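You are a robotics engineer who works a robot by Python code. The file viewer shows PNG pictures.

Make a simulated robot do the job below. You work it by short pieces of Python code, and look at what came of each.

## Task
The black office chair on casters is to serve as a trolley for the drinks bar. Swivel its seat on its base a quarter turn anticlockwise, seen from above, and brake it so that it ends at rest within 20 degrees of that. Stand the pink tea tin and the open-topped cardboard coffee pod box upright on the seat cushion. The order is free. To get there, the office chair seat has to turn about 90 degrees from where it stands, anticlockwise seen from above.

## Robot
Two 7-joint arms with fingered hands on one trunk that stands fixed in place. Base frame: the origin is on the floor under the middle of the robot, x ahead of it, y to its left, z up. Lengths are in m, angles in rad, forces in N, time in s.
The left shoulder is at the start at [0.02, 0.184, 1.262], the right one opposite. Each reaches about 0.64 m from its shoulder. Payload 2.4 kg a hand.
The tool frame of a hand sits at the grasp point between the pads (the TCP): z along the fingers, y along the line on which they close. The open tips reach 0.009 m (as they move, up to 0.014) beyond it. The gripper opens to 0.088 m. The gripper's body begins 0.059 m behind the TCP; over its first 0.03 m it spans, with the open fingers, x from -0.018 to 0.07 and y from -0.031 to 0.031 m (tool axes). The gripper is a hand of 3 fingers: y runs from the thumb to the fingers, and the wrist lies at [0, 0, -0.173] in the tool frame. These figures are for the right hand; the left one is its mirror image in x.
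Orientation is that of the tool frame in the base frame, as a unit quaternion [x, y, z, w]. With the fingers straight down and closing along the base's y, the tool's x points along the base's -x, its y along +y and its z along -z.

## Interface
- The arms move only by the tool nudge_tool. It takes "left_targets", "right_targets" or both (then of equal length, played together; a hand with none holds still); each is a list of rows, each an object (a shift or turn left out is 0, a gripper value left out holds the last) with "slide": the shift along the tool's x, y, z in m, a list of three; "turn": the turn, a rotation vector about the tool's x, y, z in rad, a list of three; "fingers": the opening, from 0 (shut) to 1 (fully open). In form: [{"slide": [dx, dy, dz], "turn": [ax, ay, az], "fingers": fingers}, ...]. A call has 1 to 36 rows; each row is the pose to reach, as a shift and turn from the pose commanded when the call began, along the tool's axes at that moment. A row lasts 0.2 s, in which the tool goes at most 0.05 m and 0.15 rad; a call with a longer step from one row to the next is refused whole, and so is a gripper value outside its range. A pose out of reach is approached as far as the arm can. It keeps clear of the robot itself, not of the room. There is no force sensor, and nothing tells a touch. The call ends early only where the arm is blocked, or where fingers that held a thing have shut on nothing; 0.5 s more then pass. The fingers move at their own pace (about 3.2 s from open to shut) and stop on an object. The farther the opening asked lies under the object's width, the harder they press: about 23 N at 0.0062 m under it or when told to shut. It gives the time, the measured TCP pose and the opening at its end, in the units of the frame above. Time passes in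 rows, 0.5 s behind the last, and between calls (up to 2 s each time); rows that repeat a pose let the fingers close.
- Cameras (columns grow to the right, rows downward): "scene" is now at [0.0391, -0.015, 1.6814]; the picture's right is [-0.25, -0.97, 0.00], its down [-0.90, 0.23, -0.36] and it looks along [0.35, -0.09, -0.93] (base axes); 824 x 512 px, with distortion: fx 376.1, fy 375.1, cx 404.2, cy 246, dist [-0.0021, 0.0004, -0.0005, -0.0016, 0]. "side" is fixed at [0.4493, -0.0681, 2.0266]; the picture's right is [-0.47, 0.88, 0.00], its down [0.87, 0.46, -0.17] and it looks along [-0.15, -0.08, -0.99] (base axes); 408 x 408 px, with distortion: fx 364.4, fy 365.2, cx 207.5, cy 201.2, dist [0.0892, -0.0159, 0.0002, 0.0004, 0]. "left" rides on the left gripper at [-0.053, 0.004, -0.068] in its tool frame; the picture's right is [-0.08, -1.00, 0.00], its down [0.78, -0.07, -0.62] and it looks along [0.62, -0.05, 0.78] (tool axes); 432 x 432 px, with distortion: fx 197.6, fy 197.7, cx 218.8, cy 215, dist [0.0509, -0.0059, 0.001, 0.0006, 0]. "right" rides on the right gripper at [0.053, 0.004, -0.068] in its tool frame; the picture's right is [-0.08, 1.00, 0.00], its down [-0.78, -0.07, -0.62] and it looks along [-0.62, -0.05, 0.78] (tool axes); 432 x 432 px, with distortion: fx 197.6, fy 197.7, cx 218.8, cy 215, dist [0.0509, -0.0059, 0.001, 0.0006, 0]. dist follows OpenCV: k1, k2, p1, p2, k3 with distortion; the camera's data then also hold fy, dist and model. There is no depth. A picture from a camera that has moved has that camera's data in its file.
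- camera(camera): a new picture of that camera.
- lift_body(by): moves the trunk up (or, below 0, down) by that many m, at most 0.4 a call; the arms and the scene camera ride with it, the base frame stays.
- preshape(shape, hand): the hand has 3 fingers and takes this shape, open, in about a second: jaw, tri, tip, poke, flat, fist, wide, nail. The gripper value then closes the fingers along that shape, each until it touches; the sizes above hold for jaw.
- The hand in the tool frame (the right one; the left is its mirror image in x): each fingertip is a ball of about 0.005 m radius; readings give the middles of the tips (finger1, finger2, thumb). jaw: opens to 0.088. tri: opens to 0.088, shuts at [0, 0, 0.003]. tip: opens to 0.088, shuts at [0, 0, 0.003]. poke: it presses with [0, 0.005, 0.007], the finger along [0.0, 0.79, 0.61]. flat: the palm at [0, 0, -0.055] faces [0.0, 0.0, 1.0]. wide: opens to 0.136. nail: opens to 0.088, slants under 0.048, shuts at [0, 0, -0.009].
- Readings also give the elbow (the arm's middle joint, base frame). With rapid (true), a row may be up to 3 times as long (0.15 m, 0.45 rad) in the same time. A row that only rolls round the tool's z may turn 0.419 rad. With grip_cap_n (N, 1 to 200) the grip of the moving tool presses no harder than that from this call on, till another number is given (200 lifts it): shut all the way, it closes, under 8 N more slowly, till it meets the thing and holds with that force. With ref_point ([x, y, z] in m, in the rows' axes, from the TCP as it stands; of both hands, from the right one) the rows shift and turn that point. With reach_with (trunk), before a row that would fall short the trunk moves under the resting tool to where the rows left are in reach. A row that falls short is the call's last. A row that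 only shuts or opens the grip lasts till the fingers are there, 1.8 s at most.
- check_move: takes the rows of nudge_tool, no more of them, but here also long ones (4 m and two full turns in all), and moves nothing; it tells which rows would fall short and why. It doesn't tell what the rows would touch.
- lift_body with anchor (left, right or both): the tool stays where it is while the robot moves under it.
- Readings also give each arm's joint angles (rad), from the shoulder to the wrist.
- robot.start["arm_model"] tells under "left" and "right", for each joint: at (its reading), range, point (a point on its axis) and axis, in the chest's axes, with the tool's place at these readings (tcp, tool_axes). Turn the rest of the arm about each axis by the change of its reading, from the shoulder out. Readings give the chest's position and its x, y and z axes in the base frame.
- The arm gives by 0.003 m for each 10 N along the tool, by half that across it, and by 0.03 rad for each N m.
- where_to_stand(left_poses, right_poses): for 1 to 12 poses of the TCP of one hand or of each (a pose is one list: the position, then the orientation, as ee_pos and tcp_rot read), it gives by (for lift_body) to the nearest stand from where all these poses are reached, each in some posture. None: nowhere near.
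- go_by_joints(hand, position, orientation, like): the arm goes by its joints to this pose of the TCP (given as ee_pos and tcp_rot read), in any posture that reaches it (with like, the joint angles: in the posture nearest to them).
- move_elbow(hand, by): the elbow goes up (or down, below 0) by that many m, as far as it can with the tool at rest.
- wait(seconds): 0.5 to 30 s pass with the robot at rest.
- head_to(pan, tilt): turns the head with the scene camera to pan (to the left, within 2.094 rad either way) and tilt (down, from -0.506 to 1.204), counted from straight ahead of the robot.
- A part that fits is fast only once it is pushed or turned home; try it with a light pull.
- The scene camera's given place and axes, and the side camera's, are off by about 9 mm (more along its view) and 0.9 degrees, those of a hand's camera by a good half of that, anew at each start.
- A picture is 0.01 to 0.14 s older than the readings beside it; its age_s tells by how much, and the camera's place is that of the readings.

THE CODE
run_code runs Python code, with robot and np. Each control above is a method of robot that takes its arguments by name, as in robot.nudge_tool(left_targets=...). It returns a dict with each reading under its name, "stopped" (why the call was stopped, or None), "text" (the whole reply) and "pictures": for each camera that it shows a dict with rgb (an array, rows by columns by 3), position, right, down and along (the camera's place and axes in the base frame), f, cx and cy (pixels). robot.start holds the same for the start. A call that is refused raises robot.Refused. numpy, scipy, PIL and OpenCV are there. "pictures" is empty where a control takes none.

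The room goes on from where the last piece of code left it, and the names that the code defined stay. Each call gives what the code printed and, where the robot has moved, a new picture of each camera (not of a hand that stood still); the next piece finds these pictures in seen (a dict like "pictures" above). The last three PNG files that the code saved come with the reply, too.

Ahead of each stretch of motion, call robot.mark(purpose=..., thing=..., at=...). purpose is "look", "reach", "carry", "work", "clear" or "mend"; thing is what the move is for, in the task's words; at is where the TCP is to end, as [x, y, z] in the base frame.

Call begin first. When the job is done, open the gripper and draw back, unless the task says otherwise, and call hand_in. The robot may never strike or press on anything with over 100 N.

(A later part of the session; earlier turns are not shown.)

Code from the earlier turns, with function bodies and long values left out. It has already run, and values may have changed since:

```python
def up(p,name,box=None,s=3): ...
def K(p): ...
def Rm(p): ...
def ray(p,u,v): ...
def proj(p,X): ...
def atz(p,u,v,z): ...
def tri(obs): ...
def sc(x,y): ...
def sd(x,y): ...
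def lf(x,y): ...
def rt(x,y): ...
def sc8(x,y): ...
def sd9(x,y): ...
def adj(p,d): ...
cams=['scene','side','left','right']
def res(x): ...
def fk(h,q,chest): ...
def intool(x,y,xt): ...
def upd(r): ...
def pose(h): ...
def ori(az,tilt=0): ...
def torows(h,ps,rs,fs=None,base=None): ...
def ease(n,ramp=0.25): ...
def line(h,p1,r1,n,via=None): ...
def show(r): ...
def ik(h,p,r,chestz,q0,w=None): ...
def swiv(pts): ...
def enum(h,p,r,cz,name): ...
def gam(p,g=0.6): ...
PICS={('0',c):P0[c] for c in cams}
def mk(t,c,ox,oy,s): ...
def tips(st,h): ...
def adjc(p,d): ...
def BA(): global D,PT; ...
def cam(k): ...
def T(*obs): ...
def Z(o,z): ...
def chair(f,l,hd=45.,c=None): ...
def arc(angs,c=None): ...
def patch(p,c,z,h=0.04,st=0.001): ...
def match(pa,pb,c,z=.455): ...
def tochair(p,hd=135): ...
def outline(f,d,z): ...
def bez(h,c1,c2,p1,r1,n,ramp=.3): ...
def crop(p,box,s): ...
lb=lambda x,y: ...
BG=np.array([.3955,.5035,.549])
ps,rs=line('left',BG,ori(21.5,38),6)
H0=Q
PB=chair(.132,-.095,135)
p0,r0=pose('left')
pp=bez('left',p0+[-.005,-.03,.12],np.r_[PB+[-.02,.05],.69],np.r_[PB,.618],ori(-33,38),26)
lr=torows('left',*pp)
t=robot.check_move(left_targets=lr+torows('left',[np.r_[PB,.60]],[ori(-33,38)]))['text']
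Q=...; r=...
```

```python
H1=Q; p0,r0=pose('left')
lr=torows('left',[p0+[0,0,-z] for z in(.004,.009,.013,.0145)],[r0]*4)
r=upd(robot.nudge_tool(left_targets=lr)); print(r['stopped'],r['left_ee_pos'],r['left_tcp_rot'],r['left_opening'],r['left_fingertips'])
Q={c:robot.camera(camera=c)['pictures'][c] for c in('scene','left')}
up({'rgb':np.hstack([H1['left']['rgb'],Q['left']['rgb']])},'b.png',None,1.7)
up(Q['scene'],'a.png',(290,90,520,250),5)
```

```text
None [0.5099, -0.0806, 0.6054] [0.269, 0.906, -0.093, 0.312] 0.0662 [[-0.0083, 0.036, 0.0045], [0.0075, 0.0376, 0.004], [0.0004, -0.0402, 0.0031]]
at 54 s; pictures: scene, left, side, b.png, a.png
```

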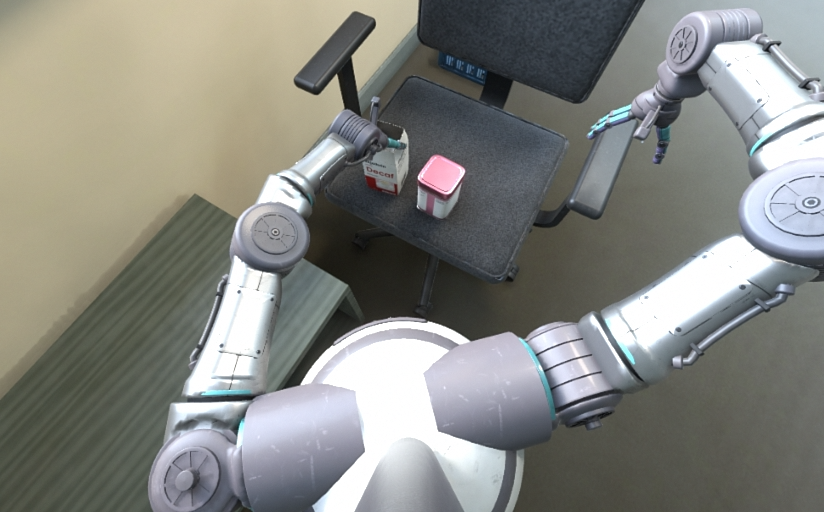

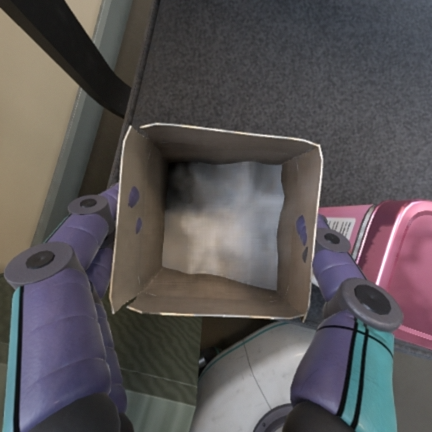

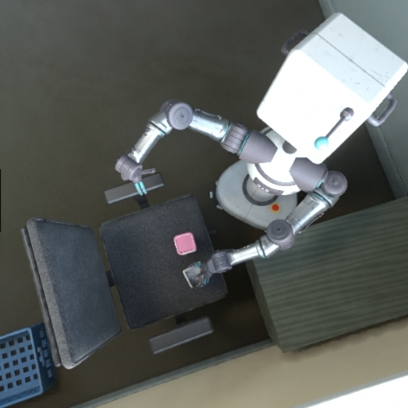

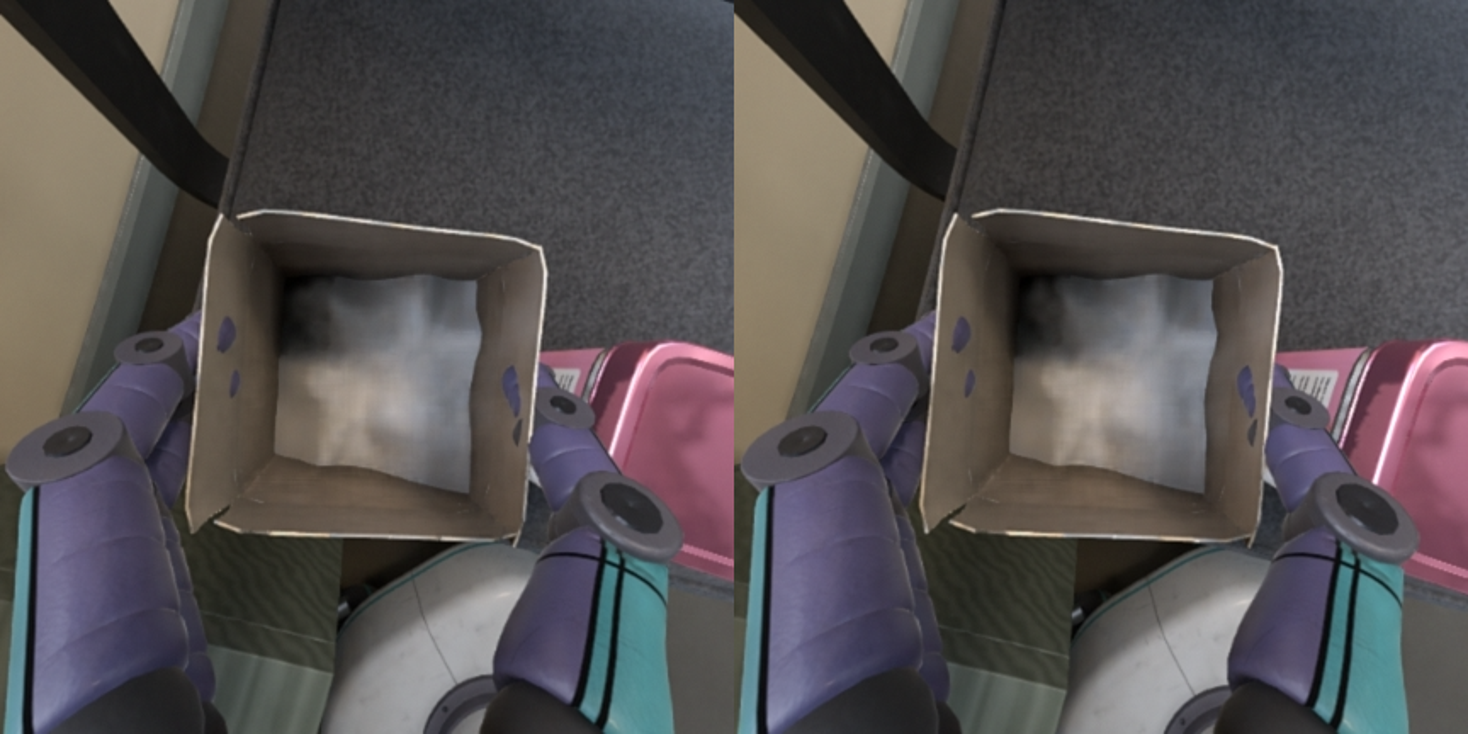

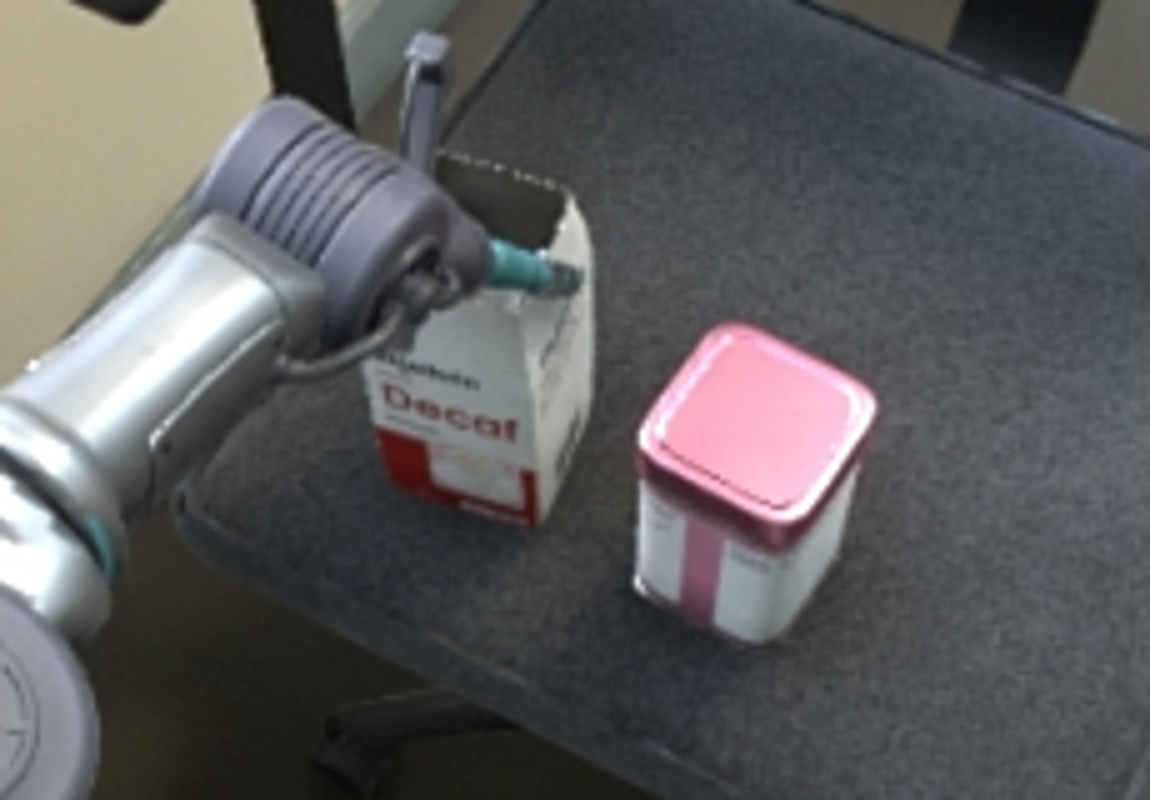

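```python
p0,r0=pose('left'); pe=np.array([.41,.03,.73])
robot.mark(purpose='clear',thing='cardboard coffee pod box',at=[float(x) for x in pe])
pp=bez('left',p0+[-.015,.01,.07],pe+[.04,-.04,-.02],pe,r0,11)
lr=[{'fingers':0.68}]+torows('left',*pp,fs=[.7,.72,.75]+[1]*8)
r=upd(robot.nudge_tool(left_targets=lr)); print(r['stopped'],r['left_ee_pos'],r['left_opening'],r['right_ee_pos'],r['right_opening'])
F={c:robot.camera(camera=c)['pictures'][c] for c in cams}; PICS.update({('9',c):F[c] for c in F})
up(F['scene'],'a.png',(280,0,640,300),4); up(F['side'],'b.png',None,3)
```

```text
None [0.4101, 0.0273, 0.7278] 0.1357 [0.3014, -0.4171, 0.7484] 0.0875
at 58 s; pictures: scene, left, side, a.png, b.png
```

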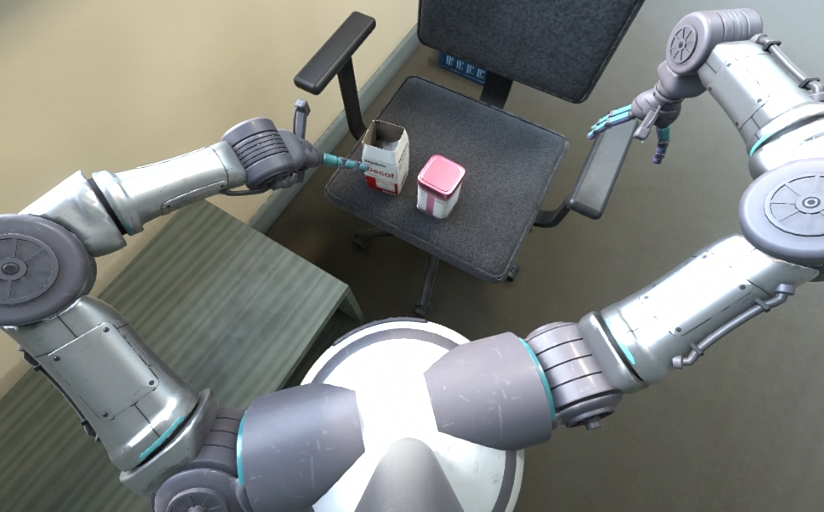

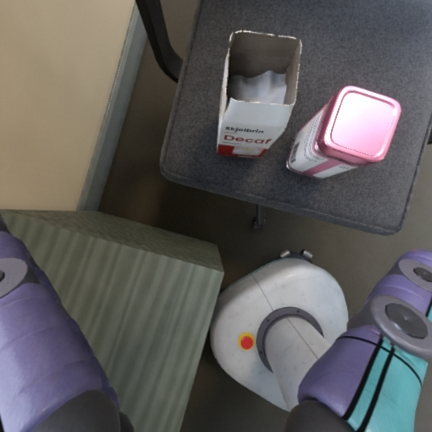

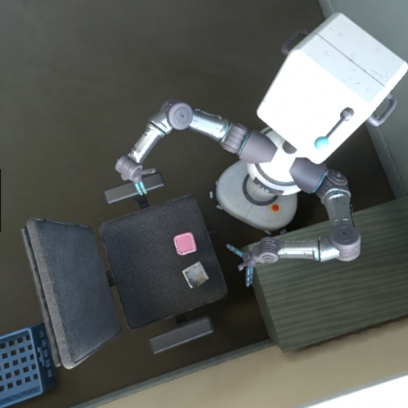

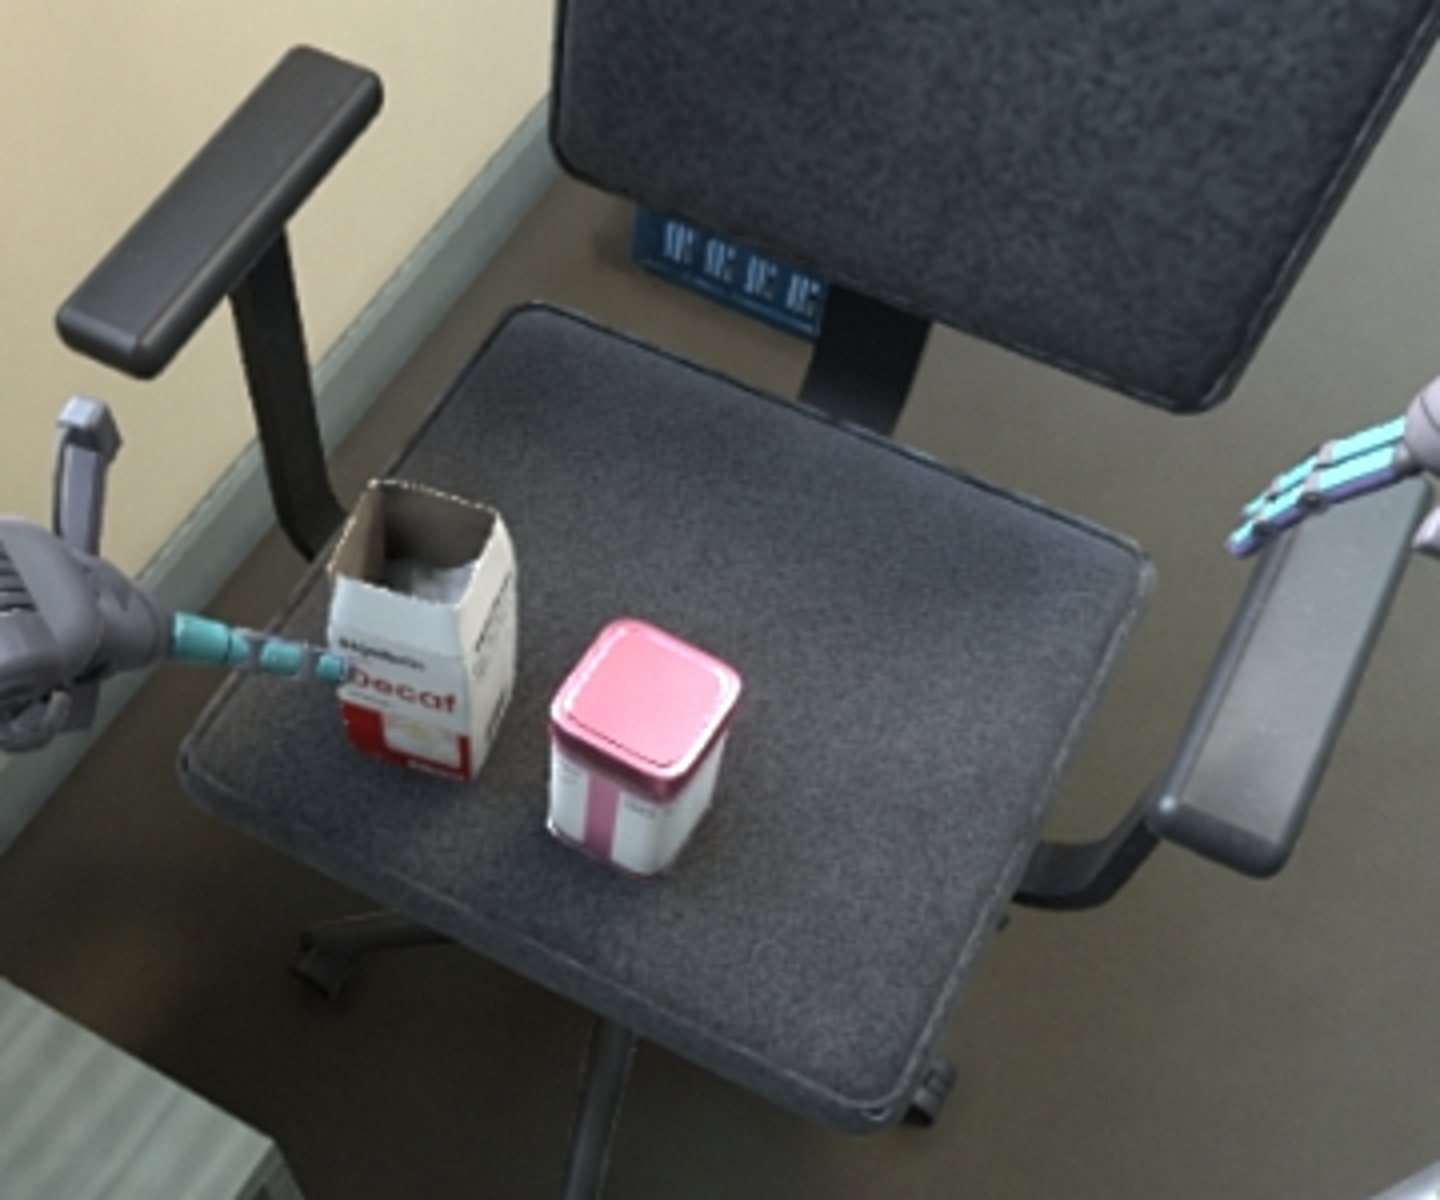

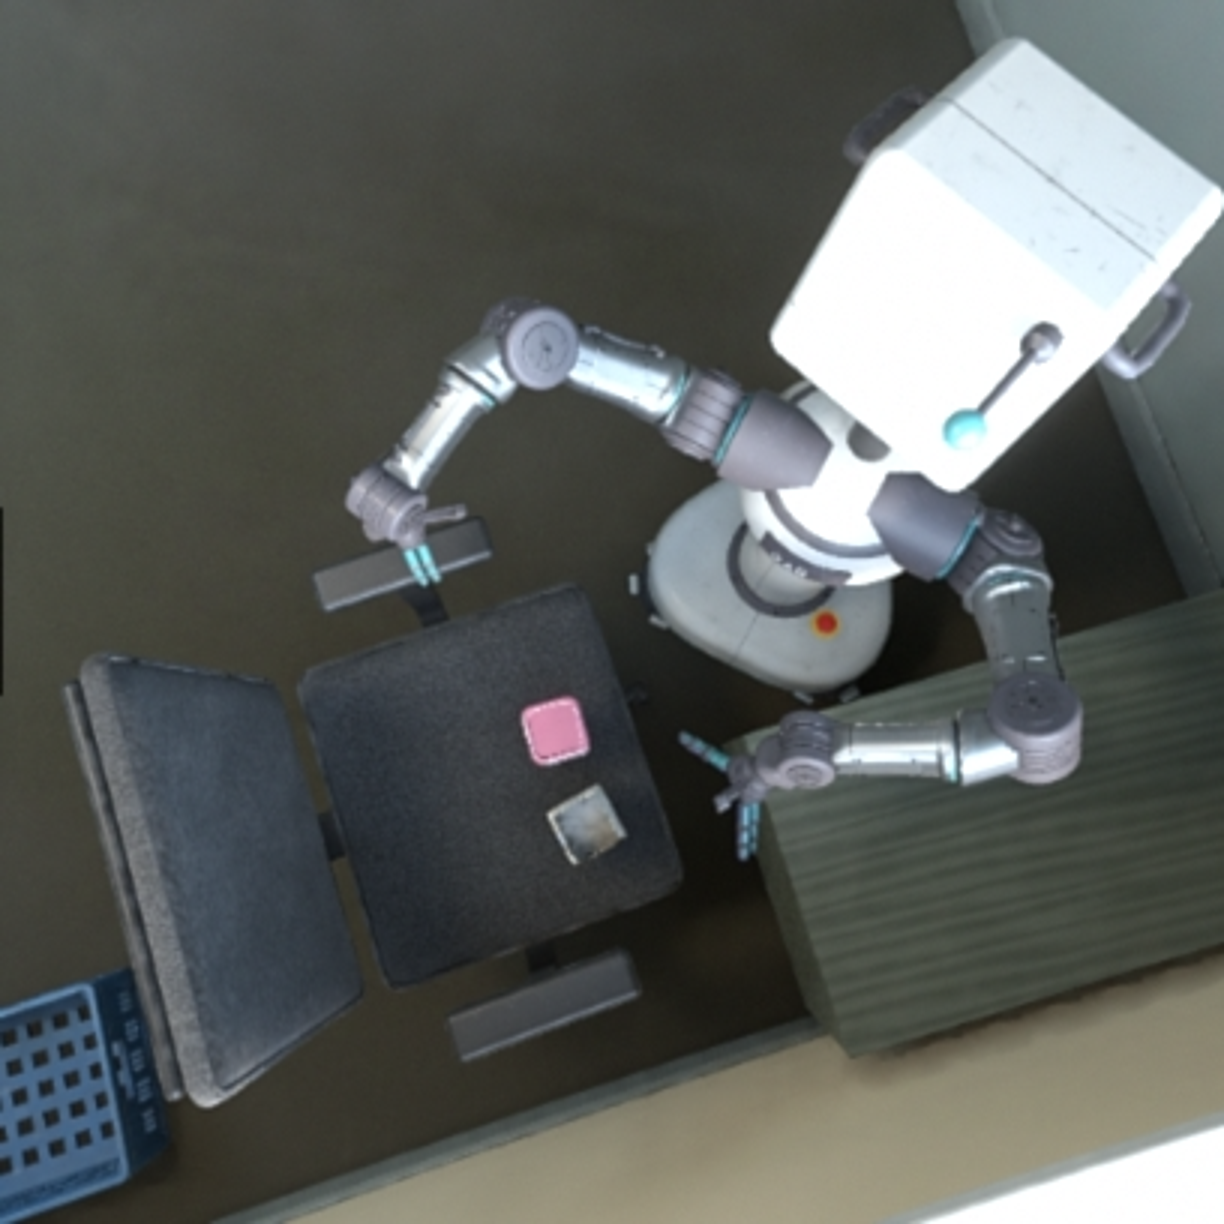

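```python
d0=mk('0','side',0,0,3); d9=mk('9','side',0,0,3)
def ctr(f,L): return np.mean([Z(f(*p),.66) for p in L],0)
n0=ctr(d0,[(690,818),(728,807),(638,645),(674,635)]); f0=ctr(d0,[(237,964),(278,953),(194,780),(236,769)])
n1=ctr(d9,[(313,574),(326,611),(493,553),(481,517)]); f1=ctr(d9,[(448,1018),(463,1062),(641,993),(626,950)])
an=lambda d:np.degrees(np.arctan2(d[1],d[0]))
print((an(n1-f1)-an(n0-f0))%360,(n0+f0)/2,(n1+f1)/2)
```

```text
92.26095844323902 [ 0.5444375 -0.236275   0.66     ] [ 0.5211875 -0.2367625  0.66     ]
at 58 s; pictures: none, as the robot has not moved
```

Request:
hand_in()

```text
Handed in.
```

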